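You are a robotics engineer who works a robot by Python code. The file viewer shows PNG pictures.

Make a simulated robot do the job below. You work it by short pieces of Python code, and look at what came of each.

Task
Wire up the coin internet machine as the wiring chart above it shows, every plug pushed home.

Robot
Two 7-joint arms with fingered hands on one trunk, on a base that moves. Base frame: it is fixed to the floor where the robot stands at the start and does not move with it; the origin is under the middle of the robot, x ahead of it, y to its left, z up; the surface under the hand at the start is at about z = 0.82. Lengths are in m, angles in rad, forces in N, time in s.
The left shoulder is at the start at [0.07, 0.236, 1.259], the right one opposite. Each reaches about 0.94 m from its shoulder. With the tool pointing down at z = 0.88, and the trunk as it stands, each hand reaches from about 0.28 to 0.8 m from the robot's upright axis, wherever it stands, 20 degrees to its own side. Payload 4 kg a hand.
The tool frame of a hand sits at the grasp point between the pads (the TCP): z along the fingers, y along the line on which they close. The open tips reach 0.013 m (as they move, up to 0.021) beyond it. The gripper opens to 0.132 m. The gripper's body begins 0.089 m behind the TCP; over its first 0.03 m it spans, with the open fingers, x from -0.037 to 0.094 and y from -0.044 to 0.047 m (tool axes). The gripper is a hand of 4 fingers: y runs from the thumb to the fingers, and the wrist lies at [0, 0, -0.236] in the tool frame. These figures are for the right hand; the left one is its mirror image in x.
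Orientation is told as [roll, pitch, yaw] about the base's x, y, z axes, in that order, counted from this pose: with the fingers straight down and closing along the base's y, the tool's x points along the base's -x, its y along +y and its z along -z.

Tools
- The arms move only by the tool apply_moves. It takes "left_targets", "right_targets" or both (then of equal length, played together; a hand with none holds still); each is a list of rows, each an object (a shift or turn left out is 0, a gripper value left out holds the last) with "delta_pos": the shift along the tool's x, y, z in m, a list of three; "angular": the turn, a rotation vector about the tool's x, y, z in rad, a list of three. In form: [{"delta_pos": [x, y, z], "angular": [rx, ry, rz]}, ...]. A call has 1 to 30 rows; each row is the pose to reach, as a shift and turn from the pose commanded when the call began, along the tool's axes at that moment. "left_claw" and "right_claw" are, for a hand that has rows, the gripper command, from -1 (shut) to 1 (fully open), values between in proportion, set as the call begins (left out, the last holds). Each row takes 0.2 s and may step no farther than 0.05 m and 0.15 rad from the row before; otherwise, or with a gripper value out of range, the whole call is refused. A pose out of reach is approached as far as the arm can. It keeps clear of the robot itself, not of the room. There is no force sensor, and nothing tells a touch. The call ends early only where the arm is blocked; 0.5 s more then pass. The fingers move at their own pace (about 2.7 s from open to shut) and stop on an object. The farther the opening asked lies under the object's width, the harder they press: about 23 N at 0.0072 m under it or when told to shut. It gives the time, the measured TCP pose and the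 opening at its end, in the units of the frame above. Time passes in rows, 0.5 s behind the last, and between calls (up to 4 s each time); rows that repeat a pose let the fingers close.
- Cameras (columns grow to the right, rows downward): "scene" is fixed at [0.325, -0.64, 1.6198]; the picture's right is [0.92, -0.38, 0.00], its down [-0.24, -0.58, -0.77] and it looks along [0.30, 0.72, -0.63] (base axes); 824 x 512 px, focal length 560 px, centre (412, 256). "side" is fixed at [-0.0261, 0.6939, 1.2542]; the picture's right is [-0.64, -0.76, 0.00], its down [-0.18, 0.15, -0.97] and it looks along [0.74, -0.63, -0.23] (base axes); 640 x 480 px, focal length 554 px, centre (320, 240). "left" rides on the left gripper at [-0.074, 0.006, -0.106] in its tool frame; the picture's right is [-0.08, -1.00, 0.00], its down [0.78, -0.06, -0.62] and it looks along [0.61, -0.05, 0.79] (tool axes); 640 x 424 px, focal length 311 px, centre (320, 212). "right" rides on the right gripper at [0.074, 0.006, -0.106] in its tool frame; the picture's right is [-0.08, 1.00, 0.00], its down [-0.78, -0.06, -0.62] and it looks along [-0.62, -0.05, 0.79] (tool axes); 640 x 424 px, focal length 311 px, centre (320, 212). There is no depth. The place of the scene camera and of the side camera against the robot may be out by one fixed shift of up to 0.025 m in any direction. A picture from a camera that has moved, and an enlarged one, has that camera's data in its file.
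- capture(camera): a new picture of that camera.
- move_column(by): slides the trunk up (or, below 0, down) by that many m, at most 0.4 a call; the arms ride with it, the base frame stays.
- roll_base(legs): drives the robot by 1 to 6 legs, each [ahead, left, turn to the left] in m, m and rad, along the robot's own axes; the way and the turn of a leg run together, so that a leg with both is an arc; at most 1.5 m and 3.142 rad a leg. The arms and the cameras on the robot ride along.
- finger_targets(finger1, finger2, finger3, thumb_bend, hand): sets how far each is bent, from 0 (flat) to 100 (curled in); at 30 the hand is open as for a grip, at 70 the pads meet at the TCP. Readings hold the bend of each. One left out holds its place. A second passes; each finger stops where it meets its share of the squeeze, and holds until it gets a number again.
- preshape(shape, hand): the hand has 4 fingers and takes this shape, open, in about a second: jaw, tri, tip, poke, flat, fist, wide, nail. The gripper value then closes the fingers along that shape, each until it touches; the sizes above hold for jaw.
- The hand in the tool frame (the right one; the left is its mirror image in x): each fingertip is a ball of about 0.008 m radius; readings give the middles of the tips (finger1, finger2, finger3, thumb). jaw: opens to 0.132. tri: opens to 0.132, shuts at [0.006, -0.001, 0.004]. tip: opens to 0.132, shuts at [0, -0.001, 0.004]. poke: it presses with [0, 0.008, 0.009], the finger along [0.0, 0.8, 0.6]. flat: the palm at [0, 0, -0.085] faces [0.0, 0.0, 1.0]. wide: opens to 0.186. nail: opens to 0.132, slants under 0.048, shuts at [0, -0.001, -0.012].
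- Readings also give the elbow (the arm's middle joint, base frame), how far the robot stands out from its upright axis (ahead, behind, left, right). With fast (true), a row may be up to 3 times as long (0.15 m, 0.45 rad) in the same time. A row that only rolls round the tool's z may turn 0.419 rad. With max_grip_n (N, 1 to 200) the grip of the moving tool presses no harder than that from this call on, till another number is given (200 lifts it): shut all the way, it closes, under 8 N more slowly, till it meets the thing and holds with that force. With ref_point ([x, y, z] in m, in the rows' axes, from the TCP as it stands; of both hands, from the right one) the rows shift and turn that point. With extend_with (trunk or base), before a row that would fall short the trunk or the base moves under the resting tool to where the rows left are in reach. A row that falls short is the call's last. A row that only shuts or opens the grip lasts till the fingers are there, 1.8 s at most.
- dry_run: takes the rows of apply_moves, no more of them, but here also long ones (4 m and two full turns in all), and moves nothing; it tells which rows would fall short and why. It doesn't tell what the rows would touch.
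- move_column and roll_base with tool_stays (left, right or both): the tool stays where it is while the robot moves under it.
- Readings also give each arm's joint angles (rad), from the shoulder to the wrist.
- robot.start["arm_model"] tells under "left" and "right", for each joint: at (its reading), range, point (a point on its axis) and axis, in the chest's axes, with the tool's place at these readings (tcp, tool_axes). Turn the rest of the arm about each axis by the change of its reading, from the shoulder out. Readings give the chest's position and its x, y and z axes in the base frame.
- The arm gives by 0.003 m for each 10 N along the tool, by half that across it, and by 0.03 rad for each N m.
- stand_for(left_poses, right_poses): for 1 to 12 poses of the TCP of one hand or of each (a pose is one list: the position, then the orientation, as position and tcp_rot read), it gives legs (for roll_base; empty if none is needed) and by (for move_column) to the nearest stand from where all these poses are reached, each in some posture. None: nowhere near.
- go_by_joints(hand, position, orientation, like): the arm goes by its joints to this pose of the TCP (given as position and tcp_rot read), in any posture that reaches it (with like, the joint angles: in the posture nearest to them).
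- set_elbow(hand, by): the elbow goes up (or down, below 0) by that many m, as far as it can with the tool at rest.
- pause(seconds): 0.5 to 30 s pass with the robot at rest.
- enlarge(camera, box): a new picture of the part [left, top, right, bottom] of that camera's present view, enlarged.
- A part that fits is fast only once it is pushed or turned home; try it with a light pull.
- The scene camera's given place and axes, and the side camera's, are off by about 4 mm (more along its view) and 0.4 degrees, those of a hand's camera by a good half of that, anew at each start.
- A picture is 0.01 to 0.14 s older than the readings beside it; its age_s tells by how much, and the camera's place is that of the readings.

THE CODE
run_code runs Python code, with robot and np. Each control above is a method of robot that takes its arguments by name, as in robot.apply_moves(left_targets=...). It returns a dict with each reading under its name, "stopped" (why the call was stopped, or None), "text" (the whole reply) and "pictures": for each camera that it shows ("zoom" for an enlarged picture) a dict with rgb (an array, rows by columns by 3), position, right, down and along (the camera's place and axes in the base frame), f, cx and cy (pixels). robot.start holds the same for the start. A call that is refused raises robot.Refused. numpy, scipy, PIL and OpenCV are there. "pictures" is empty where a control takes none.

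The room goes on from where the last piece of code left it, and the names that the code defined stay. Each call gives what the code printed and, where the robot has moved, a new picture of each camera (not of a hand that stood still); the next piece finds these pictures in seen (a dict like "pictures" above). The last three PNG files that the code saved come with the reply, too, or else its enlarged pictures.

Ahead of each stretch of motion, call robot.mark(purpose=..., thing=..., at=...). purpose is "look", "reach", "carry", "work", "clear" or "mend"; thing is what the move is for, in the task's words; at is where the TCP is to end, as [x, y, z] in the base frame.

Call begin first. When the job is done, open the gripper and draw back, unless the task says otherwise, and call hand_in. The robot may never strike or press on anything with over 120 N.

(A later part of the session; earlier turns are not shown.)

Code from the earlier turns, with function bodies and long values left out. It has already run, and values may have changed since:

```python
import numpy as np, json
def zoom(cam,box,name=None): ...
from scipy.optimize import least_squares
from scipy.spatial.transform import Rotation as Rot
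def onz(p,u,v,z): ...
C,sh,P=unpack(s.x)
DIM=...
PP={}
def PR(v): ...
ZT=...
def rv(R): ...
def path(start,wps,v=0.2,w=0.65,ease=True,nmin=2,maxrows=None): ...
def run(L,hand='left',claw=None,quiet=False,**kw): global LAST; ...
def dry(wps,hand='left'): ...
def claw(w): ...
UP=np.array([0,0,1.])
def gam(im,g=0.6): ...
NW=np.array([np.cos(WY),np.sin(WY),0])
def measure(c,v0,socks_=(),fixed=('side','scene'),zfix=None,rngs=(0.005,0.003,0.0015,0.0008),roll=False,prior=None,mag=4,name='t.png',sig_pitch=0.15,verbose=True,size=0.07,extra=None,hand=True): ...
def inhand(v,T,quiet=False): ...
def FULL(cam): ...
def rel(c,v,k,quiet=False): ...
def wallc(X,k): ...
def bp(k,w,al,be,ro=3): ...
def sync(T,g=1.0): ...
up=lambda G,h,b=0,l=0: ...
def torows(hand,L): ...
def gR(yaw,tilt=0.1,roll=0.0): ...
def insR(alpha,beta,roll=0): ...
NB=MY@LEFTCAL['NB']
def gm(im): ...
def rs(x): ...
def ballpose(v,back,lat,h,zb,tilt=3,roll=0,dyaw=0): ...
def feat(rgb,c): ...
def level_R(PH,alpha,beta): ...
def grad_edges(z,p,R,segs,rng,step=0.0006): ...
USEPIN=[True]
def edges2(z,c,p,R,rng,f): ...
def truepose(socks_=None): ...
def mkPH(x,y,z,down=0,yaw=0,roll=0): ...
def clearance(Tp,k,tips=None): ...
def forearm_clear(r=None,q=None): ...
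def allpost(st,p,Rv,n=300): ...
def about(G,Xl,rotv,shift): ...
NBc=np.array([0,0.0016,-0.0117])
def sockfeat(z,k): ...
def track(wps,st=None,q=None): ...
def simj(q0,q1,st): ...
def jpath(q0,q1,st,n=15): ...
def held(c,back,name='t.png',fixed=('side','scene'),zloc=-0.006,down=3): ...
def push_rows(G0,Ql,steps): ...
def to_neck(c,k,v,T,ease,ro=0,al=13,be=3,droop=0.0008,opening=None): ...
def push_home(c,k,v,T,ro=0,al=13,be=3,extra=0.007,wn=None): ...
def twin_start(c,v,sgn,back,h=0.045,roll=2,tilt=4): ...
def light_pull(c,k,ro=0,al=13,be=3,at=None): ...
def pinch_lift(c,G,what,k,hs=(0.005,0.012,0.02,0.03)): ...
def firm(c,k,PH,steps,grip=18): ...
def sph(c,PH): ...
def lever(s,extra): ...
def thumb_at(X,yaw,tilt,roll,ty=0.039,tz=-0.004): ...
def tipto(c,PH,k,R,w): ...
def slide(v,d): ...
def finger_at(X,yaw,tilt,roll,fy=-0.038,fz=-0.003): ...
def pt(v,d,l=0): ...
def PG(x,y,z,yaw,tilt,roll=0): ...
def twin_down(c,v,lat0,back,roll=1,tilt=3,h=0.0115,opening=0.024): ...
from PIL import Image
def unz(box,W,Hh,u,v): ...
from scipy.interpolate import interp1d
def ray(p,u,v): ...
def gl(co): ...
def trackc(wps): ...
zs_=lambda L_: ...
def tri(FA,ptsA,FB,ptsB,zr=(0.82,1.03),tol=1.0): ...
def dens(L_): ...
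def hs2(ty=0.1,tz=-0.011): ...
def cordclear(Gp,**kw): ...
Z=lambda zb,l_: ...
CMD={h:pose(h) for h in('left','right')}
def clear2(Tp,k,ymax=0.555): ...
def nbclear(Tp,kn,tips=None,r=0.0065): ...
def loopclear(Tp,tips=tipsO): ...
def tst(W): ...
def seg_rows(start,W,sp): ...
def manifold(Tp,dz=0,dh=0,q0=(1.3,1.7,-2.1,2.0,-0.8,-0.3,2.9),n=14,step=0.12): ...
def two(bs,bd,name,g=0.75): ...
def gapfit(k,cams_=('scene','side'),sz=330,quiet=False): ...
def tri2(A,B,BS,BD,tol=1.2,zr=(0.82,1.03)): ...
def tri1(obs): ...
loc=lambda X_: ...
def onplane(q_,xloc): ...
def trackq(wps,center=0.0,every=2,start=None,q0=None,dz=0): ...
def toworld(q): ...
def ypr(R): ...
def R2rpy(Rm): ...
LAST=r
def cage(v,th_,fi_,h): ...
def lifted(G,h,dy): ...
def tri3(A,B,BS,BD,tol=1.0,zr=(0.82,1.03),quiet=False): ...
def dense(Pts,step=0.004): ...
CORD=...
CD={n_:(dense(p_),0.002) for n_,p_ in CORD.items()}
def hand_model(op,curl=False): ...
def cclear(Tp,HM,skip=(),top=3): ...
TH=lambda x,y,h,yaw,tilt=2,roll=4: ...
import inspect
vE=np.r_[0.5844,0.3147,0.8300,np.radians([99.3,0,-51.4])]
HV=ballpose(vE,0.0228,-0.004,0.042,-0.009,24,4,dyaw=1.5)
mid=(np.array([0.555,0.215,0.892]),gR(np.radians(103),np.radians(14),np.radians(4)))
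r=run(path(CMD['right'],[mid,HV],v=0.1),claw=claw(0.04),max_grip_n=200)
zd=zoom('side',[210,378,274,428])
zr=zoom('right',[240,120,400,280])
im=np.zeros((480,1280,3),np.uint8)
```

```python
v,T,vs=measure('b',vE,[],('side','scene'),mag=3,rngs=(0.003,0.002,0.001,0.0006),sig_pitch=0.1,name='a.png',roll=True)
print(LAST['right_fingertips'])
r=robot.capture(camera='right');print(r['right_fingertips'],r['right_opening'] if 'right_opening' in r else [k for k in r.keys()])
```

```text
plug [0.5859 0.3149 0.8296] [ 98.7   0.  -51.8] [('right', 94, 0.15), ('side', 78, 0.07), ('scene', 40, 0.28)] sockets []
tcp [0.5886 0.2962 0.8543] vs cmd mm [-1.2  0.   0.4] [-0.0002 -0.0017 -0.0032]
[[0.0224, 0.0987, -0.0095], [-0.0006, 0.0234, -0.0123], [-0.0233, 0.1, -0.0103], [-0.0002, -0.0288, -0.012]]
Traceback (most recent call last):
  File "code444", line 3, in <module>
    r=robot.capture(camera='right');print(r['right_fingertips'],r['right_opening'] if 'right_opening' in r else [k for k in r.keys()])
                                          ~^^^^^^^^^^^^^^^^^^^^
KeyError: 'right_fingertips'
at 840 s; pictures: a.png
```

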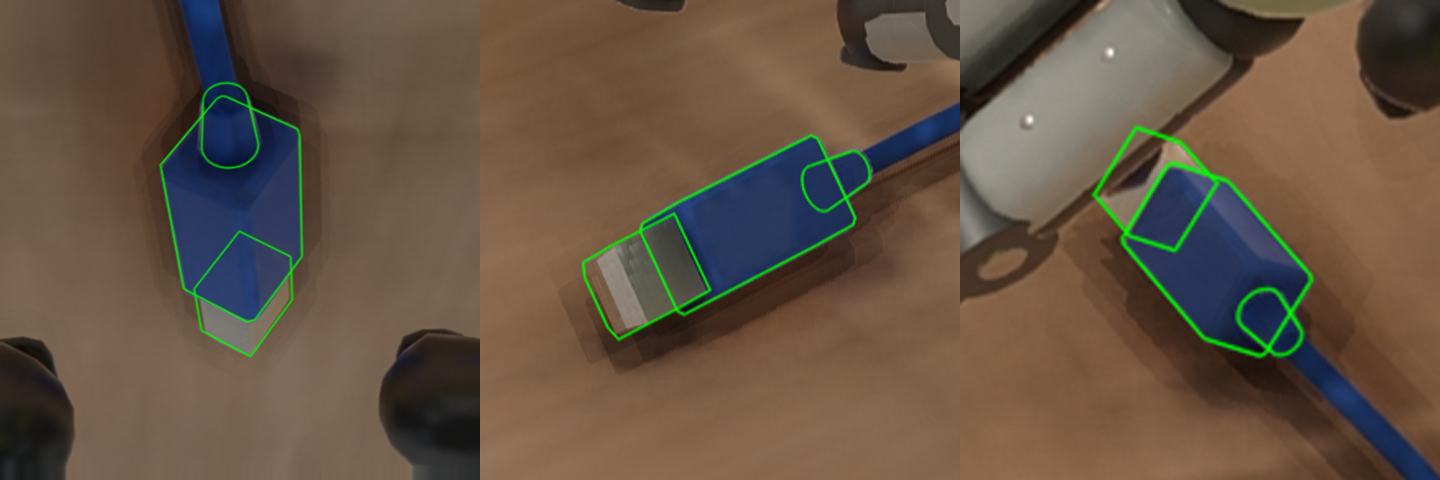

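```python
sync(T,0.7);vE=v.copy()
def FB(v,back,lat,h,tilt=24,roll=4,dyaw=1.5,fy=-0.0234,fz=-0.0123):
    a=np.array([np.cos(v[3]),np.sin(v[3]),0]);l=np.array([-a[1],a[0],0]);X=v[:3]-a*back+l*lat;X[2]=ZT+h
    return finger_at(X,np.degrees(v[3])+dyaw,tilt,roll,fy=fy,fz=fz)
W=[FB(vE,0.018,0.016,0.030),FB(vE,0.018,0.013,0.0232)]
W2=[FB(vE,0.018,y_,0.0228) for y_ in(0.009,0.0055,0.002,-0.001,-0.004)]
robot.mark(purpose='mend',thing='roll the blue plug onto its flat face',at=W2[-1][0].tolist())
r=run(path(CMD['right'],W,v=0.04)+W2)
zd=zoom('side',[210,378,274,428]);zr=zoom('right',[240,120,400,280])
im=np.zeros((480,1280,3),np.uint8);im[:,:640]=gam(zd['rgb'],0.75);im[:424,640:]=gam(zr['rgb'],0.75);Image.fromarray(im).save('a.png')
print(LAST['right_fingertips'])
```

```text
t 843.0 stopped None | pos [0.6124 0.3078 0.8306] err mm [-1.5  1.2  0.6] rot err [ 0.0009  0.009  -0.0001] | grip 0.039 q [1.101, 1.47, -1.953, 1.859, -0.466, 0.063, -0.672] chest z 1.3622
[[0.0229, 0.1025, -0.0112], [-0.0004, 0.0269, -0.012], [-0.0237, 0.1009, -0.0102], [0.0003, -0.0294, -0.0134]]
at 843 s; pictures: scene, right, side, a.png
```

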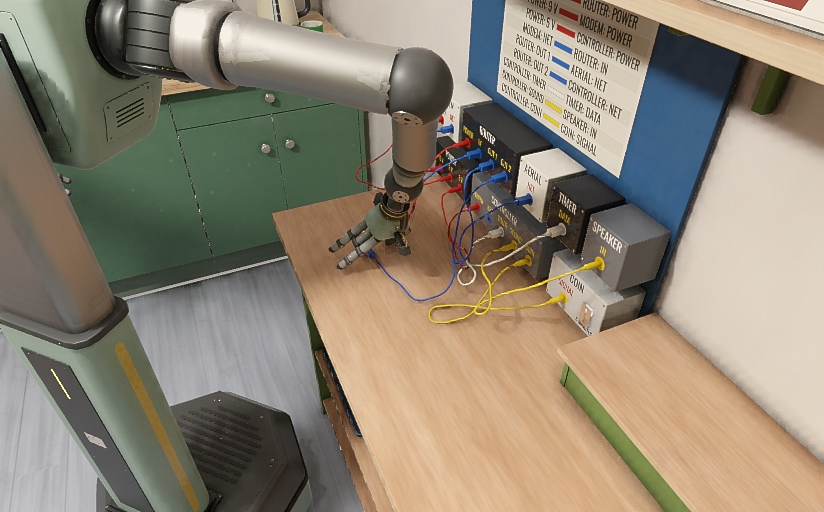

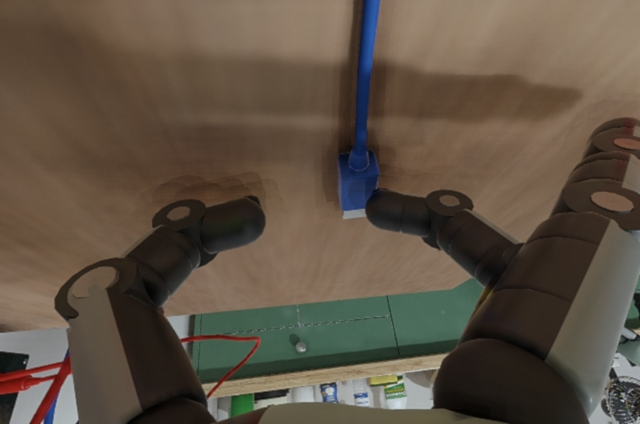

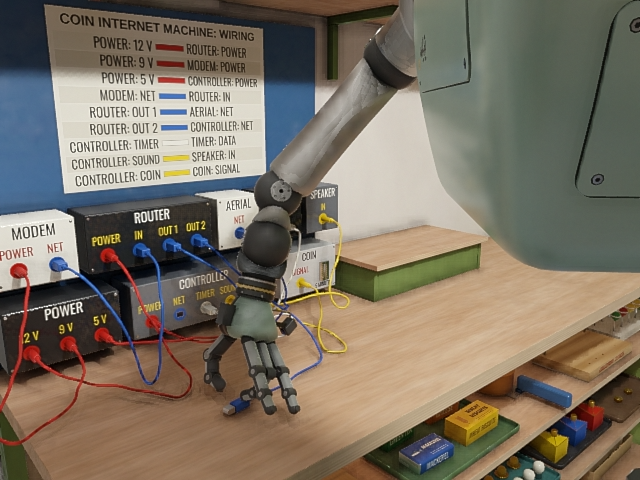

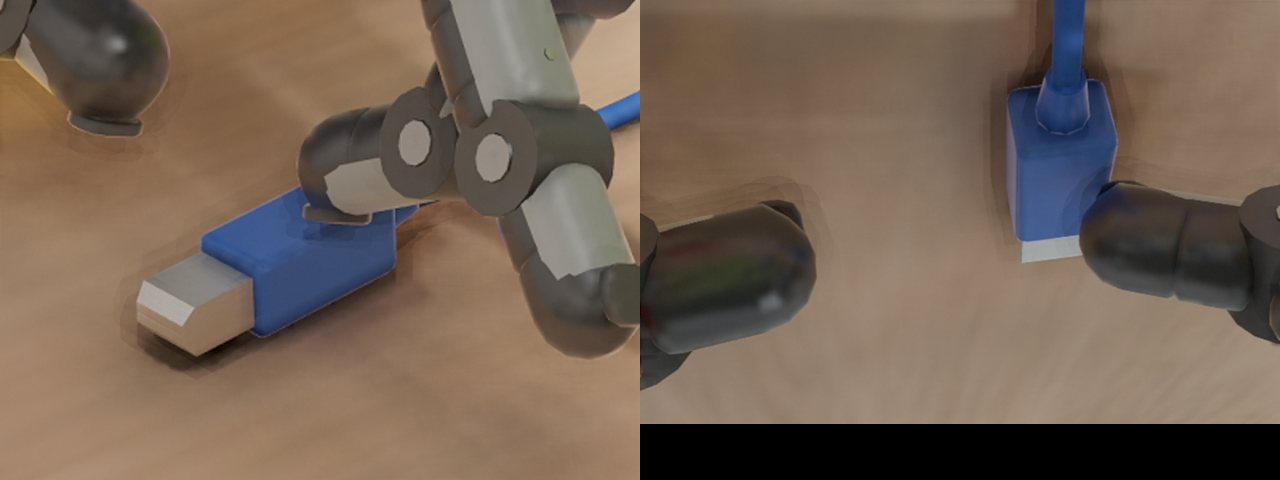

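```python
v0=np.r_[0.5935,0.3155,ZT+DIM['b'][2]/2,np.radians(98),0,0]
v,T,vs=measure('b',v0,[],('side',),zfix=ZT+DIM['b'][2]/2,mag=3,rngs=(0.003,0.002,0.001,0.0006),sig_pitch=0.1,name='a.png',roll=True)
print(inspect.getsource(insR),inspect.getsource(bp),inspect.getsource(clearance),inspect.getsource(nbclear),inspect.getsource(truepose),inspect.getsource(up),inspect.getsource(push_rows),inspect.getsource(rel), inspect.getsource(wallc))
print(NB,NBc)
```

```text
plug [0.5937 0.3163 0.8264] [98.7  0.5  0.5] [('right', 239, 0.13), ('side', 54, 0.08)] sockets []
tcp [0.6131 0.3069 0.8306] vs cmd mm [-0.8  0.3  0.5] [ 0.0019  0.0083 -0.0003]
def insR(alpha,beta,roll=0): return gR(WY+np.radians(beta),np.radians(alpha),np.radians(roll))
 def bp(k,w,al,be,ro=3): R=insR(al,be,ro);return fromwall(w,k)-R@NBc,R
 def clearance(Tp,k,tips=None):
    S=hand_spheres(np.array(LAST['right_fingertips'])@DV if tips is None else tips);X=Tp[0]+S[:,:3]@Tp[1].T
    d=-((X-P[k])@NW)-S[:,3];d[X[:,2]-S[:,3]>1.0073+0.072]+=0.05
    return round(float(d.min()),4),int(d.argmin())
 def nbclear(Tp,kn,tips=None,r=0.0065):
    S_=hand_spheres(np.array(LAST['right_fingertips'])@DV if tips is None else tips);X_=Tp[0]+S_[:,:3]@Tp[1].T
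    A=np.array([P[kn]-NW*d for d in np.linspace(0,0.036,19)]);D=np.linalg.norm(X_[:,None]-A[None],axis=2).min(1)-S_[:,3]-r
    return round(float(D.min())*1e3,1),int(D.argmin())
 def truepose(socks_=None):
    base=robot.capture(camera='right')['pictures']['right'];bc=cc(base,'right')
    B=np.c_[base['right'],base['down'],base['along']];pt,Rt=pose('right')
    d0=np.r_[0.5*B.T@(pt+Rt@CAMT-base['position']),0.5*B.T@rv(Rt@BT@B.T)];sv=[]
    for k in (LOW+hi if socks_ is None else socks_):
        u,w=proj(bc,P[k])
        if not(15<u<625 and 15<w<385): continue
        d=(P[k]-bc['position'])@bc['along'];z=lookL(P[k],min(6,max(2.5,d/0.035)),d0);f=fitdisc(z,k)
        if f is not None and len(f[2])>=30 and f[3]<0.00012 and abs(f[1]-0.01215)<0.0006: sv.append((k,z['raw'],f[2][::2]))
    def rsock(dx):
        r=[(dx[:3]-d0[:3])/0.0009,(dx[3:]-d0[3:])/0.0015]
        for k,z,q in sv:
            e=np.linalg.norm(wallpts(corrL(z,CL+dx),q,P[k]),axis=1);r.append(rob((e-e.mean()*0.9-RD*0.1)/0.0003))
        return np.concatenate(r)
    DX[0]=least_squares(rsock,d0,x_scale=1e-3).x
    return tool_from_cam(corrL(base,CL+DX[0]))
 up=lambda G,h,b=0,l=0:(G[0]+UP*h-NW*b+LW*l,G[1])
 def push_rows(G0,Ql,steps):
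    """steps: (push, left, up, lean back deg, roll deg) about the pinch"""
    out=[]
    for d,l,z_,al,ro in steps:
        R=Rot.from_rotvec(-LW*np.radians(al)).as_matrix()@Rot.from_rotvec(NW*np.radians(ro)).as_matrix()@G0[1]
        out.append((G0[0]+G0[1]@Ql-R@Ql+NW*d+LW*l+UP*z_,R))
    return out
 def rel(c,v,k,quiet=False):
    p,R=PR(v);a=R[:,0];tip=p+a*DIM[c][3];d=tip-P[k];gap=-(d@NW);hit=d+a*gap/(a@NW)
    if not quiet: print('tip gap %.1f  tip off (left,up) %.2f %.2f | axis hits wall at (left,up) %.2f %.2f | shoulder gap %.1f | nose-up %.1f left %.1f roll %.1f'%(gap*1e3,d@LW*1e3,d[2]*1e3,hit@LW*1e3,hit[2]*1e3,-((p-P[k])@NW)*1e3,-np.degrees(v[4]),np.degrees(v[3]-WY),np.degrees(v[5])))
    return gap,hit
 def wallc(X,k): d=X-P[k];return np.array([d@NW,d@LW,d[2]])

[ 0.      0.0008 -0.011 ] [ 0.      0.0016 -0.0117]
at 843 s; pictures: a.png
```

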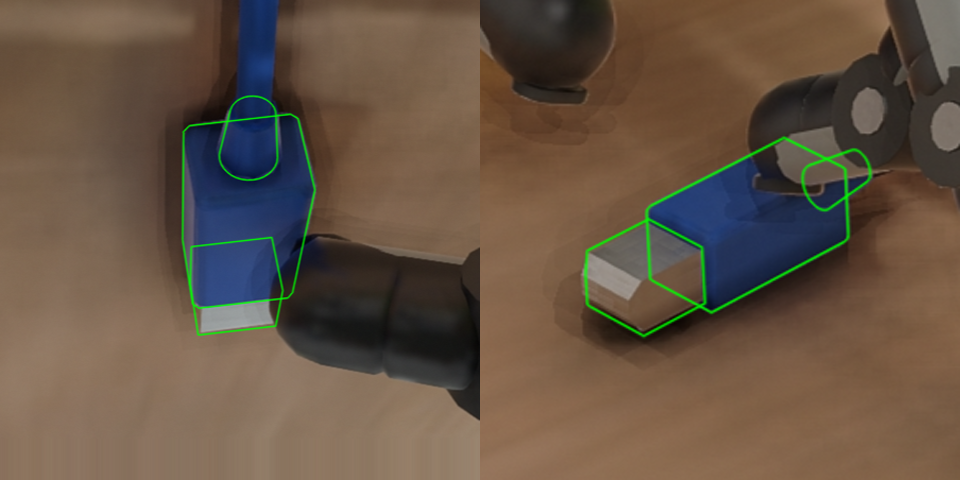

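```python
vF=v.copy();TF=T;PP['B3x']=vF
k='C_N';c='b'
HMc=hand_model(0.014)
for al in (18,22,26,30,34,38):
    for w0 in (-0.047,-0.036,-0.026):
        Tp=bp(k,[w0,0,0.003],al,2,4)
        print(al,w0,cclear(Tp,HMc,skip=('B3low',),top=5))
```

```text
18 -0.047 [(-29, 'palm', 'B2'), (-24, 'wrist', 'B2'), (-7, 'palm', 'B3up'), (-4, 'rear', 'R5'), (6, 'wrist', 'B3up')]
18 -0.036 [(-32, 'wrist', 'B2'), (-21, 'palm', 'B2'), (-5, 'palm', 'B3up'), (3, 'thumb', 'plugs'), (4, 'wrist', 'B3up')]
18 -0.026 [(-29, 'wrist', 'B2'), (-13, 'palm', 'B2'), (-2, 'palm', 'B3up'), (1, 'thumb', 'plugs'), (2, 'palm', 'plugs')]
22 -0.047 [(-28, 'palm', 'B2'), (-17, 'wrist', 'B2'), (-6, 'palm', 'B3up'), (-3, 'rear', 'R5'), (7, 'block', 'B2')]
22 -0.036 [(-26, 'wrist', 'B2'), (-24, 'palm', 'B2'), (-5, 'palm', 'B3up'), (3, 'thumb', 'plugs'), (5, 'wrist', 'B3up')]
22 -0.026 [(-32, 'wrist', 'B2'), (-17, 'palm', 'B2'), (-2, 'palm', 'B3up'), (1, 'thumb', 'plugs'), (3, 'wrist', 'B3up')]
26 -0.047 [(-23, 'palm', 'B2'), (-11, 'wrist', 'B2'), (-5, 'palm', 'B3up'), (-3, 'rear', 'R5'), (4, 'block', 'B2')]
26 -0.036 [(-25, 'palm', 'B2'), (-20, 'wrist', 'B2'), (-5, 'palm', 'B3up'), (3, 'thumb', 'plugs'), (6, 'wrist', 'B3up')]
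26 -0.026 [(-27, 'wrist', 'B2'), (-20, 'palm', 'B2'), (-2, 'palm', 'B3up'), (1, 'thumb', 'plugs'), (5, 'f2', 'plugs')]
30 -0.047 [(-17, 'palm', 'B2'), (-4, 'wrist', 'B2'), (-3, 'palm', 'B3up'), (-2, 'rear', 'R5'), (2, 'block', 'B2')]
30 -0.036 [(-23, 'palm', 'B2'), (-13, 'wrist', 'B2'), (-4, 'palm', 'B3up'), (3, 'thumb', 'plugs'), (7, 'block', 'B2')]
30 -0.026 [(-21, 'palm', 'B2'), (-21, 'wrist', 'B2'), (-2, 'palm', 'B3up'), (0, 'thumb', 'plugs'), (5, 'f2', 'plugs')]
34 -0.047 [(-11, 'palm', 'B2'), (-2, 'rear', 'R5'), (-1, 'palm', 'B3up'), (2, 'wrist', 'B2'), (3, 'block', 'B2')]
34 -0.036 [(-18, 'palm', 'B2'), (-7, 'wrist', 'B2'), (-2, 'palm', 'B3up'), (3, 'thumb', 'plugs'), (5, 'block', 'B2')]
34 -0.026 [(-20, 'palm', 'B2'), (-14, 'wrist', 'B2'), (-1, 'palm', 'B3up'), (0, 'thumb', 'plugs'), (5, 'f2', 'plugs')]
38 -0.047 [(-4, 'palm', 'B2'), (-2, 'rear', 'R5'), (1, 'palm', 'B3up'), (7, 'block', 'B2'), (8, 'thumb', 'W')]
38 -0.036 [(-12, 'palm', 'B2'), (-1, 'wrist', 'B2'), (0, 'palm', 'B3up'), (3, 'thumb', 'plugs'), (5, 'block', 'B2')]
38 -0.026 [(-17, 'palm', 'B2'), (-8, 'wrist', 'B2'), (0, 'palm', 'B3up'), (0, 'thumb', 'plugs'), (5, 'f2', 'plugs')]
        t=np.array(t);b=np.array([t[0],-0.035,-0.085])
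        for u,rr in((0,0.008),(0.25,0.0105),(0.55,0.011),(1,0.011)): S.append((*(t+(b-t)*u),rr))
    for y in(-0.035,0,0.035):
        for z_ in(-0.099,-0.128): S.append((0.03,y,z_,0.01))
    S+=[(0,0,-0.16,0.037),(0,0,-0.236,0.047)]
    return np.array(S)
at 843 s; pictures: none, as the robot has not moved
```

```python
def ytr(R):
    x=R[:,0];yw=np.arctan2(x[1],x[0])
    s=least_squares(lambda a:rv(gR(*a)@R.T),[yw,0.2,0.0]).x
    return np.round(np.degrees(s),1)
for n_,g_ in list(globals().items()):
    if isinstance(g_,tuple) and len(g_)==2 and getattr(g_[0],'shape',None)==(3,) and getattr(g_[1],'shape',None)==(3,3):
        if g_[0][2]>0.5: print(n_,np.round(g_[0],3),ytr(g_[1]),'ball h',round((g_[0]+g_[1]@[0,0.001,-0.012])[2]-ZT,4))
        else: print(n_,'inhand',np.round(g_[0]*1e3,1),np.round(np.degrees(np.arctan2(g_[1][2,0],g_[1][0,0])),1))
```

```text
T [0.613 0.307 0.831] [100.2  24.2   4.4] ball h 0.0213
B0 [0.835 0.409 0.869] [ 6.4 10.  -0.3] ball h 0.0611
mid [0.555 0.215 0.892] [103.  14.   4.] ball h 0.0835
G [0.518 0.238 0.818] [-142.9    4.     2.5] ball h 0.0096
Gp [0.639 0.048 0.828] [-81.4   3.    2. ] ball h 0.0195
H [0.519 0.238 0.844] [-142.6    4.     3. ] ball h 0.036
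Tn [0.68  0.471 1.001] [26.   4.1  5. ] ball h 0.1925
PH inhand [22.   1.8 -8. ] 2.7
PRE [0.823 0.461 0.998] [3.3 4.  4.1] ball h 0.1896
E [ 0.843 -0.032  0.864] [-2.3  7.7 -3.3] ball h 0.0554
PH2 inhand [20.7  2.  -6.7] 6.3
PHg inhand [20.8 -1.5 -0.6] 12.0
G2 [0.603 0.141 0.826] [-168.5    1.5    4.5] ball h 0.0175
G3 [0.544 0.426 0.822] [105.5   2.   -1. ] ball h 0.0143
G0 [0.834 0.462 0.995] [4.3 9.  3. ] ball h 0.1867
PK [0.6  0.33 1.  ] [11.5 10.  -0. ] ball h 0.1917
Hv [ 0.464 -0.023  0.856] [93.5  3.  -0. ] ball h 0.048
G1 [0.823 0.462 1.015] [4.3 9.  3. ] ball h 0.2067
Told [0.834 0.011 0.999] [ 5.3  3.  -2.3] ball h 0.1907
pp [ 0.841 -0.097  1.007] [5.3 4.  0. ] ball h 0.1992
A1 [0.596 0.4   0.818] [-23.4   4.    2. ] ball h 0.0098
PHn inhand [22.   1.8 -8. ] 2.8
A0 [0.837 0.407 0.853] [13. 15.  3.] ball h 0.0442
A2 [0.597 0.399 0.818] [-31.2   4.    2. ] ball h 0.0098
LAST_T [0.846 0.406 0.872] [ 6.6  9.9 -0.3] ball h 0.0633
Mid [0.791 0.428 0.843] [36.  7.  3.] ball h 0.0345
A3 [0.597 0.399 0.818] [-39.3   4.    2. ] ball h 0.0096
Ga [0.52  0.434 0.824] [126.3   7.    5. ] ball h 0.0155
Gb [0.531 0.42  0.828] [154.1   4.    4. ] ball h 0.0195
Gt [0.831 0.272 0.994] [4.3 8.  1. ] ball h 0.1855
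A4 [0.597 0.398 0.817] [-46.8   4.    2. ] ball h 0.0086
Ge [ 0.684 -0.37   0.825] [-32.   9.   7.] ball h 0.0167
U1 [ 0.684 -0.37   0.861] [-32.   9.   7.] ball h 0.0527
M1 [ 0.672 -0.27   0.885] [10.  7.  5.] ball h 0.0767
M2 [ 0.655 -0.14   0.872] [48.  5.  3.] ball h 0.0638
PHa inhand [24.3  2.2 -4.8] 4.0
PHb inhand [24.4  2.1 -4.8] 0.6
HS [0.585 0.405 0.85 ] [-18.   5.   3.] ball h 0.0418
LOWP [0.639 0.048 0.828] [-81.4   3.    2. ] ball h 0.0195
END [0.639 0.071 0.818] [-108.    4.    3.] ball h 0.0103
GP [0.585 0.279 0.818] [165.7   4.    3. ] ball h 0.0096
SET [0.783 0.506 0.822] [7.3 1.5 3. ] ball h 0.0143
Gc [0.832 0.461 0.998] [2.5 4.5 2.1] ball h 0.1902
wp [0.605 0.42  0.955] [-25.   3.   7.] ball h 0.1467
S1 [0.596 0.402 0.823] [-17.3   4.    2.5] ball h 0.0152
Gm [0.603 0.391 0.818] [-73.2   2.5   2.5] ball h 0.0098
T2 [0.836 0.461 0.998] [2.6 4.5 2.4] ball h 0.1896
HK [0.682 0.233 0.838] [48.  2.  4.] ball h 0.03
HV [0.59  0.296 0.854] [100.8  24.    4. ] ball h 0.0447
Tp [0.854 0.26  0.866] [ 3.3 38.   4. ] ball h 0.0555
TF [0.613 0.307 0.831] [100.2  24.2   4.4] ball h 0.0213
at 843 s; pictures: none, as the robot has not moved
```

```python
sync(TF,0.7)
TILT,ROLL=23,5
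H=ballpose(vF,0.0222,0,0.0245,-0.0125,TILT,ROLL,dyaw=1.5)
Hm=(CMD['right'][0]*0.55+H[0]*0.45+UP*0.002,H[1])
robot.mark(purpose='mend',thing='blue plug for CONTROLLER NET, reach for it',at=ballpose(vF,0.0222,0,0.0098,-0.0125,TILT,ROLL,dyaw=1.5)[0].tolist())
r=run(path(CMD['right'],[Hm,H],v=0.04),claw=claw(0.027),max_grip_n=200)
print(LAST['right_fingertips'])
v,T,vs=measure('b',vF,[],('side',),zfix=ZT+DIM['b'][2]/2,mag=3,rngs=(0.003,0.002,0.001,0.0006),sig_pitch=0.1,name='a.png',roll=True)
inhand(v,T)
```

```text
t 844.5 stopped None | pos [0.5941 0.2993 0.8322] err mm [-0.2  0.5 -1. ] rot err [ 0.0038 -0.0039 -0.0018] | grip 0.0265 q [1.089, 1.494, -1.955, 1.916, -0.471, 0.019, -0.667] chest z 1.3622
[[0.0233, 0.1001, -0.0104], [0.0, 0.021, -0.0102], [-0.0234, 0.1034, -0.0111], [-0.0003, -0.0239, -0.0132]]
plug [0.5902 0.3153 0.8282] [107.   -6.6   9. ] [('right', 123, 0.13), ('side', 26, 0.07)] sockets []
tcp [0.5952 0.3    0.8318] vs cmd mm [ 0.9  1.3 -1.3] [ 0.0043 -0.0031 -0.0019]
in hand: shoulder [13.1 -2.   9.8] axis at pinch (y,z) mm [-0.2  5.7] nose-down 17.2 yaw(to fingers) -7.7
at 845 s; pictures: scene, right, side, a.png
```

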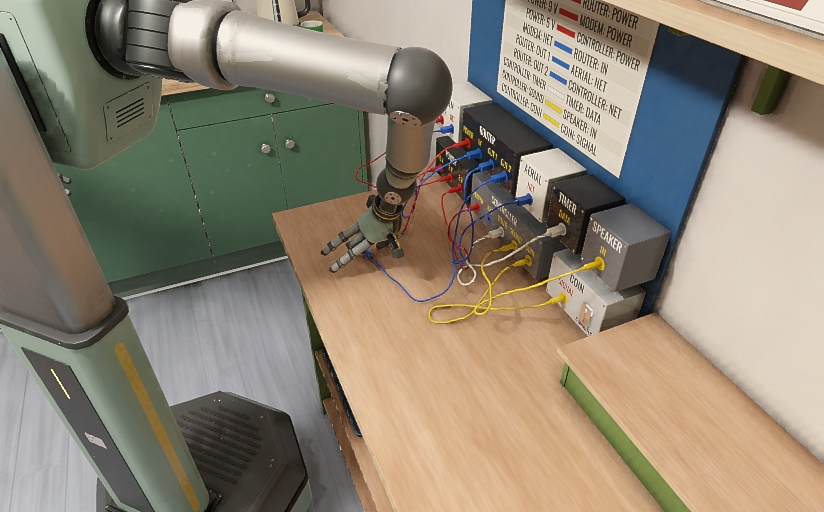

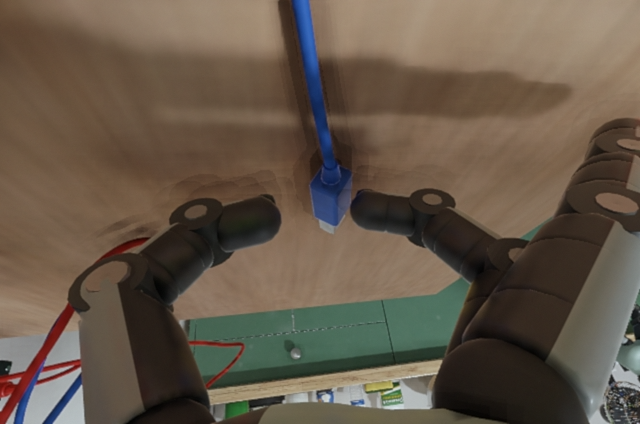

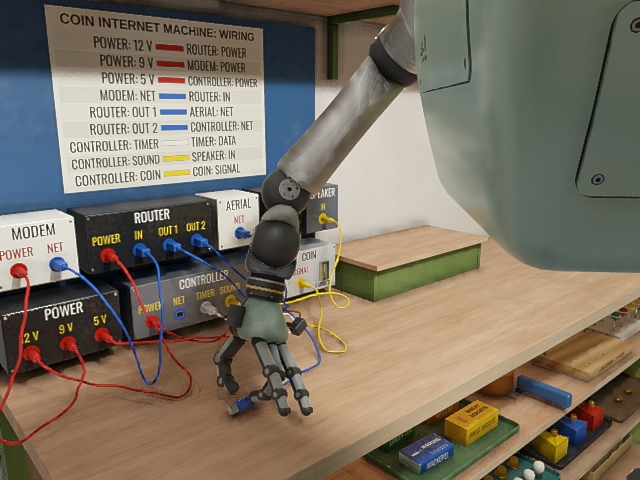

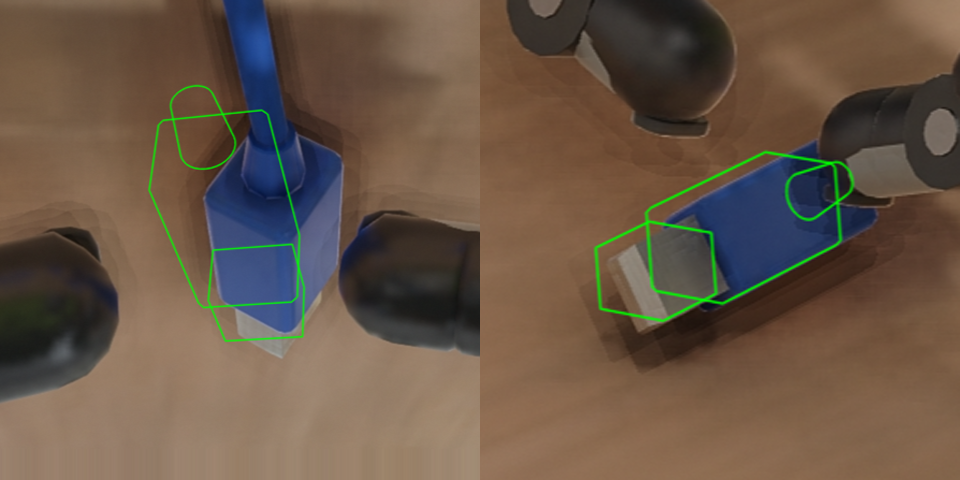

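```python
v,T,vs=measure('b',vE,[],('side',),mag=3,rngs=(0.003,0.002,0.001,0.0006),sig_pitch=0.1,name='t.png',roll=True)
fs=FULL('scene');fd=FULL('side')
BS=[355,160,555,320];BD=[180,225,420,425]
def big(cam,box,W,Hh,name):
    z=zoom(cam,box);im=Image.fromarray(gam(z['rgb'],0.75)).resize((W,Hh),Image.LANCZOS);im.save(name);return z
big('scene',BS,1648,1024,'a.png');big('side',BD,1280,960,'b.png')
```

```text
plug [0.5844 0.3162 0.8305] [ 98.1   0.2 -52.4] [('right', 84, 0.18), ('side', 59, 0.08)] sockets []
tcp [0.5943 0.2984 0.8345] vs cmd mm [ 0.1 -0.4  1.4] [ 0.0049 -0.0024 -0.0017]
at 845 s; pictures: t.png, a.png, b.png
```

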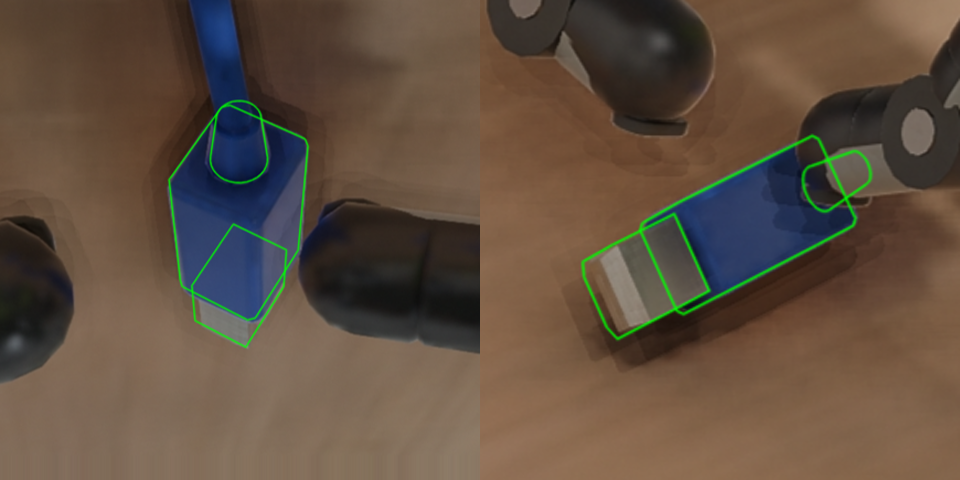

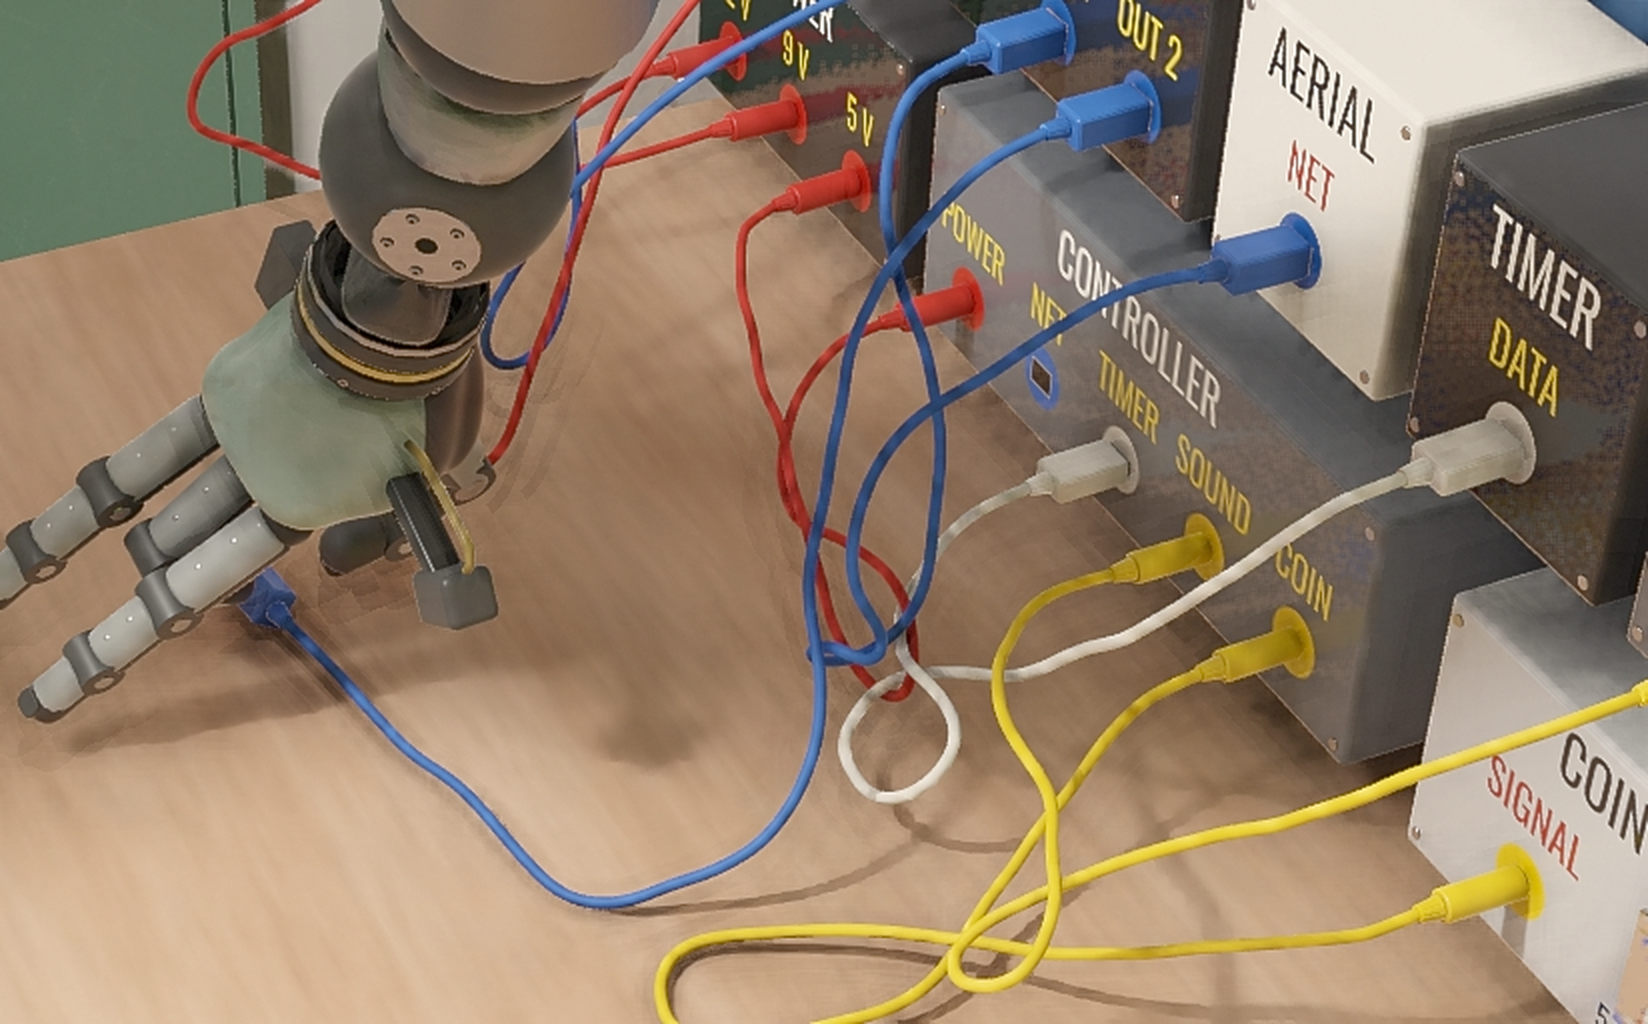

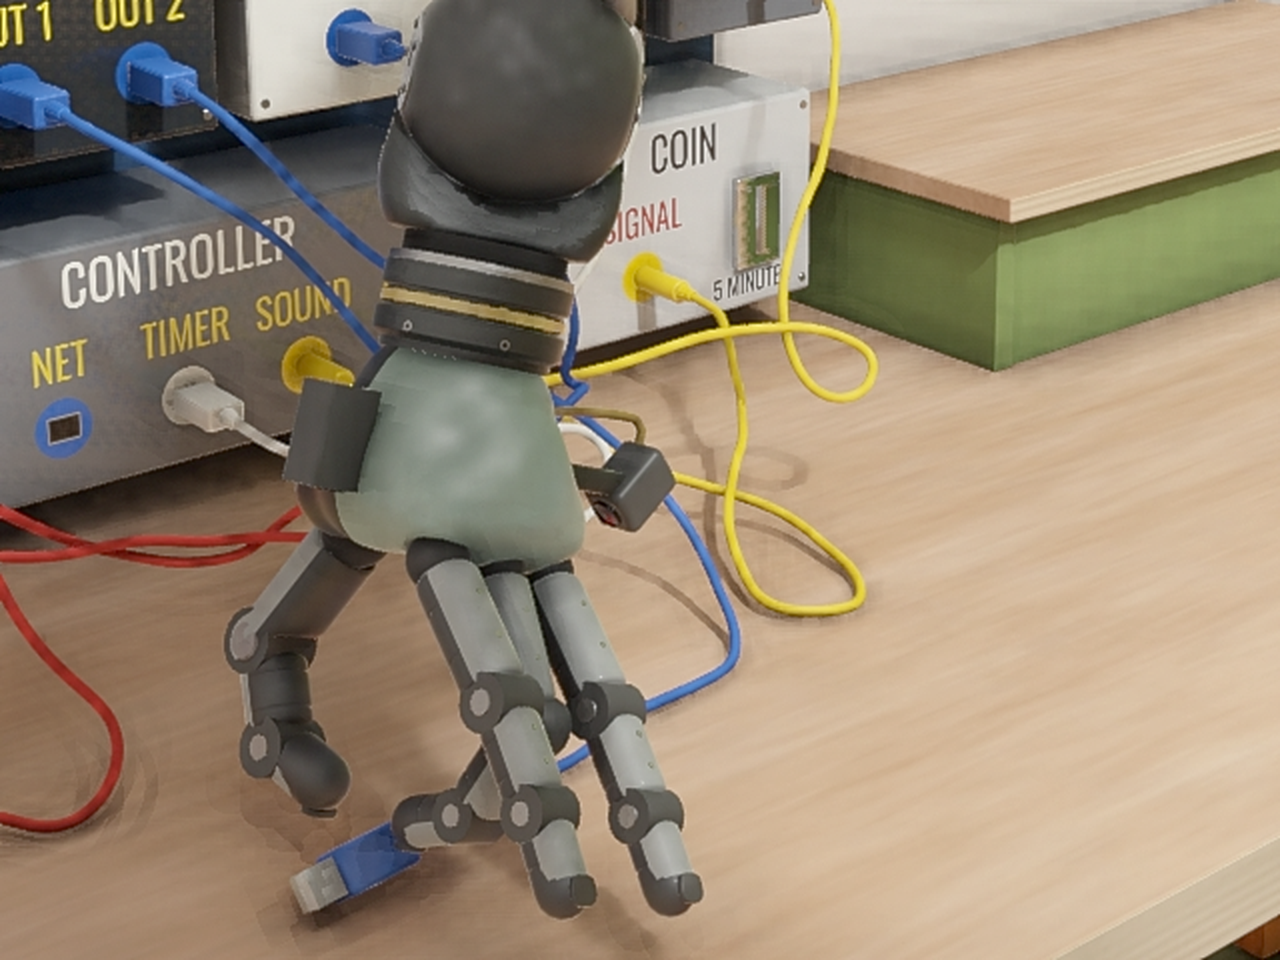

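```python
A=[(1045,130),(990,163),(930,215),(885,270),(850,350),(828,470),(812,570),(820,670),(812,750),(785,815),(740,858),(670,885),(600,903),(555,885),(505,835),(460,790),(410,753),(350,688),(285,620)]
Bs=[((x-824)*2,y*2) for x,y in [(1057,35),(1075,48),(1100,70),(1130,97),(1160,122),(1210,160),(1232,180),(1250,197),(1268,218),(1282,240),(1292,265),(1294,285),(1285,297),(1262,307),(1240,318),(1215,336),(1185,350),(1152,365)]]
o=tri3(A,Bs,BS,[100,250,400,430],tol=2.0)
for a_ in A[11:]: print(np.round(onz(fs,*unz(BS,1648,1024,*a_),0.824),3))
def phase(pts,t0,t1,sm=0.0015):
    from scipy.interpolate import splprep,splev
    X=np.array(pts,float);X=np.r_[[X[0]-0.02*np.array(t0)],[X[0]-0.01*np.array(t0)],X,[X[-1]+0.01*np.array(t1)],[X[-1]+0.02*np.array(t1)]]
    tck,u=splprep(X.T,s=len(X)*sm**2);D=np.array(splev(np.linspace(0,1,400),tck,der=1)).T;D/=np.linalg.norm(D,axis=1)[:,None];D=np.r_[[t0],D,[t1]]
    n=np.array([0,0,1.])
    for a,b in zip(D[:-1],D[1:]):
        ax=np.cross(a,b);s=np.linalg.norm(ax)
        if s>1e-9: n=Rot.from_rotvec(ax/s*np.arctan2(s,a@b)).apply(n)
    l=np.cross([0,0,1.],t1);return np.degrees(np.arctan2(-(n@l),n[2]))
dirv=lambda d:np.array([np.cos(np.radians(d)),np.sin(np.radians(d)),0])
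print('state under C_P',phase(CORD['B3up']+CORD['B3low'][1:],-NW,dirv(36)))
```

```text
(1045, 130) [[0.836, 0.212, 1.009]]
(990, 163) [[0.816, 0.21, 1.003]]
(930, 215) [[0.792, 0.205, 0.992]]
(885, 270) [[0.774, 0.198, 0.979]]
(850, 350) [[0.756, 0.185, 0.962]]
(828, 470) [[0.738, 0.161, 0.935]]
(812, 570) [[0.723, 0.14, 0.914]]
(820, 670) [[0.717, 0.119, 0.891]]
(812, 750) [[0.708, 0.104, 0.873]]
(785, 815) [[0.696, 0.096, 0.857]]
(740, 858) [[0.68, 0.095, 0.844]]
(670, 885) [[0.659, 0.102, 0.834]]
(600, 903) [[0.64, 0.114, 0.823]]
(555, 885) [[0.628, 0.123, 0.827]]
(505, 835) [[0.616, 0.134, 0.844]]
(460, 790) [[0.605, 0.144, 0.858], [0.618, 0.182, 0.823]]
(410, 753) [[0.592, 0.156, 0.868], [0.608, 0.202, 0.826]]
(350, 688) [[0.579, 0.172, 0.887], [0.602, 0.243, 0.825]]
(285, 620) [[0.564, 0.189, 0.907], [0.591, 0.281, 0.83]]
[0.664 0.112 0.824]
[0.64  0.113 0.824]
[0.629 0.126 0.824]
[0.623 0.154 0.824]
[0.618 0.18  0.824]
[0.609 0.204 0.824]
[0.602 0.244 0.824]
[0.593 0.288 0.824]
state under C_P -110.16701833588047
at 845 s; pictures: none, as the robot has not moved
```

```python
B3now=[[0.838,0.214,1.007],[0.816,0.21,1.003],[0.792,0.205,0.992],[0.774,0.198,0.979],[0.756,0.185,0.962],[0.738,0.161,0.935],[0.723,0.14,0.914],[0.717,0.119,0.891],[0.708,0.104,0.873],[0.696,0.096,0.857],[0.68,0.095,0.844],[0.659,0.102,0.832],[0.64,0.113,0.824],[0.629,0.126,0.823],[0.623,0.154,0.823],[0.618,0.18,0.823],[0.609,0.204,0.824],[0.601,0.243,0.826],[0.591,0.281,0.83]]
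print(phase(B3now,-NW,dirv(98)),np.linalg.norm(np.diff(B3now,axis=0),axis=1).sum())
for kk in ('B1','B2'):
    X=np.array(CORD[kk]);print(kk,phase(X,-NW,NW))
```

```text
-34.77818258706052 0.4991884367996921
B1 -150.5318382888196
B2 -169.0426769364132
at 845 s; pictures: none, as the robot has not moved
```

```python
from scipy.optimize import minimize
def resamp(X,n):
    X=np.array(X,float);s=np.r_[0,np.cumsum(np.linalg.norm(np.diff(X,axis=0),axis=1))]
    return interp1d(s,X,axis=0)(np.linspace(0,s[-1],n))
def rod(X0,a,ta,b,tb,Lc=0.49,Lg=0.11,n=41,obst=None):
    """clamped rod; energy in units of EI; weight 1/Lg^3"""
    h=Lc/(n-1);X=resamp(X0,n);ta=np.array(ta,float);tb=np.array(tb,float)
    def fill(x): return np.r_[[a-ta*h*0.02],[a],x.reshape(-1,3),[b],[b+tb*h*0.02]]
    ks=4e7
    def E(x):
        Y=fill(x*0.01);D=np.diff(Y,axis=0);l=np.linalg.norm(D,axis=1);t=D/l[:,None]
        wv=np.ones(len(t)-1)/h;wv[[0,-1]]=2/h
        dt=np.diff(t,axis=0);e=0.5*(wv*(dt**2).sum(1)).sum()
        gt=np.zeros_like(t);gt[1:]+=wv[:,None]*dt;gt[:-1]-=wv[:,None]*dt
        gD=(gt-t*(gt*t).sum(1)[:,None])/l[:,None]
        sl=l[1:-1]-h;e+=0.5*ks*(sl**2).sum();gD[1:-1]+=ks*sl[:,None]*t[1:-1]
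        G=np.zeros_like(Y);G[1:]+=gD;G[:-1]-=gD
        e+=h/Lg**3*(Y[:,2]-ZT).sum();G[:,2]+=h/Lg**3
        pen=np.maximum(ZT+0.0026-Y[:,2],0);e+=0.5*2e5*(pen**2).sum();G[:,2]-=2e5*pen
        return e,G[2:-2].ravel()*0.01
    s=minimize(E,X[1:-1].ravel()*100,jac=True,method='L-BFGS-B',options=dict(maxiter=20000,maxfun=30000,ftol=1e-13,gtol=1e-7,maxcor=30))
    return fill(s.x*0.01)[1:-1]
aO2=P['RT_O2']-NW*0.0352
def rear(x,y,yaw,z=0.8265): return np.array([x,y,z])-dirv(yaw)*0.0352
for Lg in (0.07,0.09,0.11,0.14):
    X=rod(B3now,aO2,-NW,rear(0.585,0.316,98,0.83),dirv(98),Lg=Lg)
    err=np.linalg.norm(resamp(B3now,41)-X,axis=1)
    print(Lg,round(phase(X,-NW,dirv(98),0.0003),1),round(err.mean(),4),np.round(X[::5],3).tolist())
```

```text
0.07 27.3 0.0329 [[0.839, 0.215, 1.007], [0.797, 0.207, 0.968], [0.786, 0.192, 0.91], [0.772, 0.165, 0.857], [0.731, 0.135, 0.826], [0.671, 0.131, 0.822], [0.622, 0.165, 0.822], [0.598, 0.221, 0.824], [0.59, 0.281, 0.83]]
0.09 1.3 0.0202 [[0.839, 0.215, 1.007], [0.791, 0.201, 0.977], [0.772, 0.175, 0.925], [0.755, 0.143, 0.876], [0.716, 0.117, 0.837], [0.658, 0.122, 0.823], [0.614, 0.162, 0.823], [0.596, 0.22, 0.826], [0.59, 0.281, 0.83]]
0.11 -31.6 0.0094 [[0.839, 0.215, 1.007], [0.787, 0.197, 0.986], [0.758, 0.161, 0.945], [0.736, 0.125, 0.901], [0.7, 0.103, 0.857], [0.65, 0.115, 0.828], [0.611, 0.161, 0.822], [0.596, 0.22, 0.826], [0.59, 0.281, 0.83]]
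0.14 -63.5 0.0172 [[0.839, 0.215, 1.007], [0.783, 0.196, 0.995], [0.744, 0.158, 0.968], [0.714, 0.12, 0.931], [0.68, 0.098, 0.886], [0.64, 0.113, 0.844], [0.609, 0.161, 0.824], [0.596, 0.22, 0.825], [0.59, 0.281, 0.83]]
at 845 s; pictures: none, as the robot has not moved
```

```python
LG=0.113
Xn=rod(B3now,aO2,-NW,rear(0.585,0.316,98,0.83),dirv(98),Lg=LG);print('now',phase(Xn,-NW,dirv(98),0.0003))
for (x,y,yw) in [(0.585,0.316,120),(0.585,0.316,75),(0.585,0.36,98),(0.585,0.40,98),(0.585,0.27,98),(0.55,0.316,110),(0.52,0.316,110),(0.52,0.30,125),(0.50,0.26,140),(0.49,0.30,125),(0.55,0.36,110),(0.54,0.36,125),(0.52,0.34,110),(0.62,0.31,90),(0.56,0.27,130),(0.53,0.2,150)]:
    b=rear(x,y,yw);X0=Xn+np.outer(np.linspace(0,1,41)**2,b-Xn[-1])
    X=rod(X0,aO2,-NW,b,dirv(yw),Lg=LG)
    print((x,y,yw),round(phase(X,-NW,dirv(yw),0.0003),1),'min y',round(X[:,1].min(),3),'dist',round(np.linalg.norm(b-aO2),3))
```

```text
now -36.25181341217323
(0.585, 0.316, 120) -65.4 min y 0.092 dist 0.306
(0.585, 0.316, 75) -22.4 min y 0.117 dist 0.326
(0.585, 0.36, 98) -44.0 min y 0.126 dist 0.327
(0.585, 0.4, 98) -46.4 min y 0.151 dist 0.342
(0.585, 0.27, 98) -23.2 min y 0.077 dist 0.308
(0.55, 0.316, 110) -31.1 min y 0.11 dist 0.338
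(0.52, 0.316, 110) -19.9 min y 0.126 dist 0.363
(0.52, 0.3, 125) -27.4 min y 0.112 dist 0.354
(0.5, 0.26, 140) -19.2 min y 0.103 dist 0.361
(0.49, 0.3, 125) -16.8 min y 0.13 dist 0.379
(0.55, 0.36, 110) -38.8 min y 0.135 dist 0.349
(0.54, 0.36, 125) -48.4 min y 0.134 dist 0.352
(0.52, 0.34, 110) -24.6 min y 0.14 dist 0.368
(0.62, 0.31, 90) -49.2 min y 0.089 dist 0.29
(0.56, 0.27, 130) -48.4 min y 0.077 dist 0.315
(0.53, 0.2, 150) 0.5 min y 0.069 dist 0.334
at 845 s; pictures: none, as the robot has not moved
```

```python
for (x,y,yw) in [(0.55,0.27,98),(0.53,0.27,98),(0.55,0.24,98),(0.53,0.24,98),(0.53,0.24,110),(0.55,0.22,105),(0.53,0.22,110),(0.53,0.21,120),(0.56,0.20,105),(0.585,0.22,98),(0.55,0.27,80),(0.53,0.27,85),(0.56,0.24,85)]:
    b=rear(x,y,yw);X0=Xn+np.outer(np.linspace(0,1,41)**2,b-Xn[-1])
    X=rod(X0,aO2,-NW,b,dirv(yw),Lg=LG)
    d2=np.linalg.norm(X[:,None]-CD['B2'][0][None],axis=2).min()
    print((x,y,yw),round(phase(X,-NW,dirv(yw),0.0003),1),'min y at',np.round(X[X[:,1].argmin()],3),'dist',round(np.linalg.norm(b-aO2),3),'to B2',round(d2,3))
for uv in [(660,985),(700,935),(800,930),(680,1020)]: print(np.round(onz(fs,*unz(BS,1648,1024,*uv),0.824),3))
```

```text
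(0.55, 0.27, 98) -10.1 min y at [0.662 0.093 0.832] dist 0.337 to B2 0.013
(0.53, 0.27, 98) -5.7 min y at [0.652 0.103 0.832] dist 0.354 to B2 0.006
(0.55, 0.24, 98) 0.0 min y at [0.662 0.078 0.829] dist 0.337 to B2 0.019
(0.53, 0.24, 98) 2.6 min y at [0.651 0.087 0.829] dist 0.354 to B2 0.012
(0.53, 0.24, 110) 0.7 min y at [0.661 0.084 0.827] dist 0.348 to B2 0.022
(0.55, 0.22, 105) 7.0 min y at [0.664 0.067 0.825] dist 0.334 to B2 0.024
(0.53, 0.22, 110) 8.2 min y at [0.656 0.075 0.825] dist 0.349 to B2 0.023
(0.53, 0.21, 120) 11.4 min y at [0.668 0.07  0.824] dist 0.345 to B2 0.021
(0.56, 0.2, 105) 15.4 min y at [0.679 0.055 0.825] dist 0.328 to B2 0.022
(0.585, 0.22, 98) 2.4 min y at [0.691 0.055 0.829] dist 0.309 to B2 0.025
(0.55, 0.27, 80) -5.6 min y at [0.647 0.103 0.835] dist 0.347 to B2 0.001
(0.53, 0.27, 85) -3.3 min y at [0.63  0.11  0.831] dist 0.361 to B2 0.006
(0.56, 0.24, 85) 0.0 min y at [0.655 0.079 0.83 ] dist 0.335 to B2 0.013
[0.642 0.071 0.824]
[0.663 0.087 0.824]
[0.693 0.077 0.824]
[0.642 0.055 0.824]
at 845 s; pictures: none, as the robot has not moved
```

```python
v,T,vs=measure('b',np.r_[0.5850,0.3160,0.8296,np.radians([98.1,0,-52.4])],[],('side',),zfix=0.8296,mag=3,rngs=(0.002,0.001,0.0006),sig_pitch=0.05,name=None,roll=True)
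vE=v.copy();sync(T,0.6)
Hc=ballpose(vE,0.019,0,0.021,-0.0122,TILT,ROLL,dyaw=1.0);G=ballpose(vE,0.019,0,0.0102,-0.0122,TILT,ROLL,dyaw=1.0)
vN=np.r_[0.522,0.245,0.8296,np.radians([104,0,0])]
Gn=ballpose(vN,0.019,0,0.0165,-0.0122,TILT,ROLL,dyaw=1.0)
print(dry([Hc,G,up(G,0.007),Gn]));trackq([Hc,G,up(G,0.007),Gn])
robot.mark(purpose='mend',thing='pinch the blue plug, to shift it where its cord lets it lie flat',at=G[0].tolist())
run(path(CMD['right'],[Hc,G],v=0.03),quiet=True)
run([G]*3,claw=-1,max_grip_n=5,quiet=True)
run([up(G,0.003),up(G,0.007)]);print(LAST['right_fingertips'],LAST['right_bend'])
zd=zoom('side',[210,378,274,428]);zr=zoom('right',[240,120,400,280])
im=np.zeros((480,1280,3),np.uint8);im[:,:640]=gam(zd['rgb'],0.75);im[:424,640:]=gam(zr['rgb'],0.75);Image.fromarray(im).save('a.png')
```

```text
plug [0.5853 0.3158 0.83  ] [ 98.    0.2 -52.5] [('right', 82, 0.14), ('side', 57, 0.08)] sockets []
tcp [0.5951 0.2982 0.8338] vs cmd mm [ 0.9 -0.6  0.6] [ 0.0047 -0.0026 -0.002 ]
every row is in reach
right fingertips at the last pose, as now bent (base frame): [[0.431, 0.18, 0.836], [0.505, 0.223, 0.837], [0.421, 0.222, 0.854], [0.547, 0.234, 0.835]]
0 [0.585 0.301 0.83 ] [ 1.09  1.47 -1.96  1.93 -0.47 -0.01 -0.63] 0.58 0.2
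2 [0.577 0.292 0.826] [ 1.07  1.48 -1.97  1.94 -0.46 -0.01 -0.68] 0.58 0.201
4 [0.536 0.245 0.826] [ 1.02  1.59 -2.03  2.02 -0.39 -0.02 -0.81] 0.49 0.209
5 [0.523 0.231 0.825] [ 1.    1.62 -2.05  2.04 -0.36 -0.02 -0.85] 0.47 0.212
t 849.4 stopped None | pos [0.5844 0.3032 0.8267] err mm [-0.8  1.8  0.5] rot err [-0.0051  0.0024  0.0039] | grip 0.009 q [1.068, 1.477, -1.955, 1.929, -0.456, -0.012, -0.639] chest z 1.3622
[[0.0229, 0.0885, -0.0012], [-0.0001, 0.0099, -0.0108], [-0.0232, 0.0836, 0.0006], [-0.0004, -0.0163, -0.0129]] [15.0, 73.0, 21.0, 55.0]
at 849 s; pictures: scene, right, side, a.png
```

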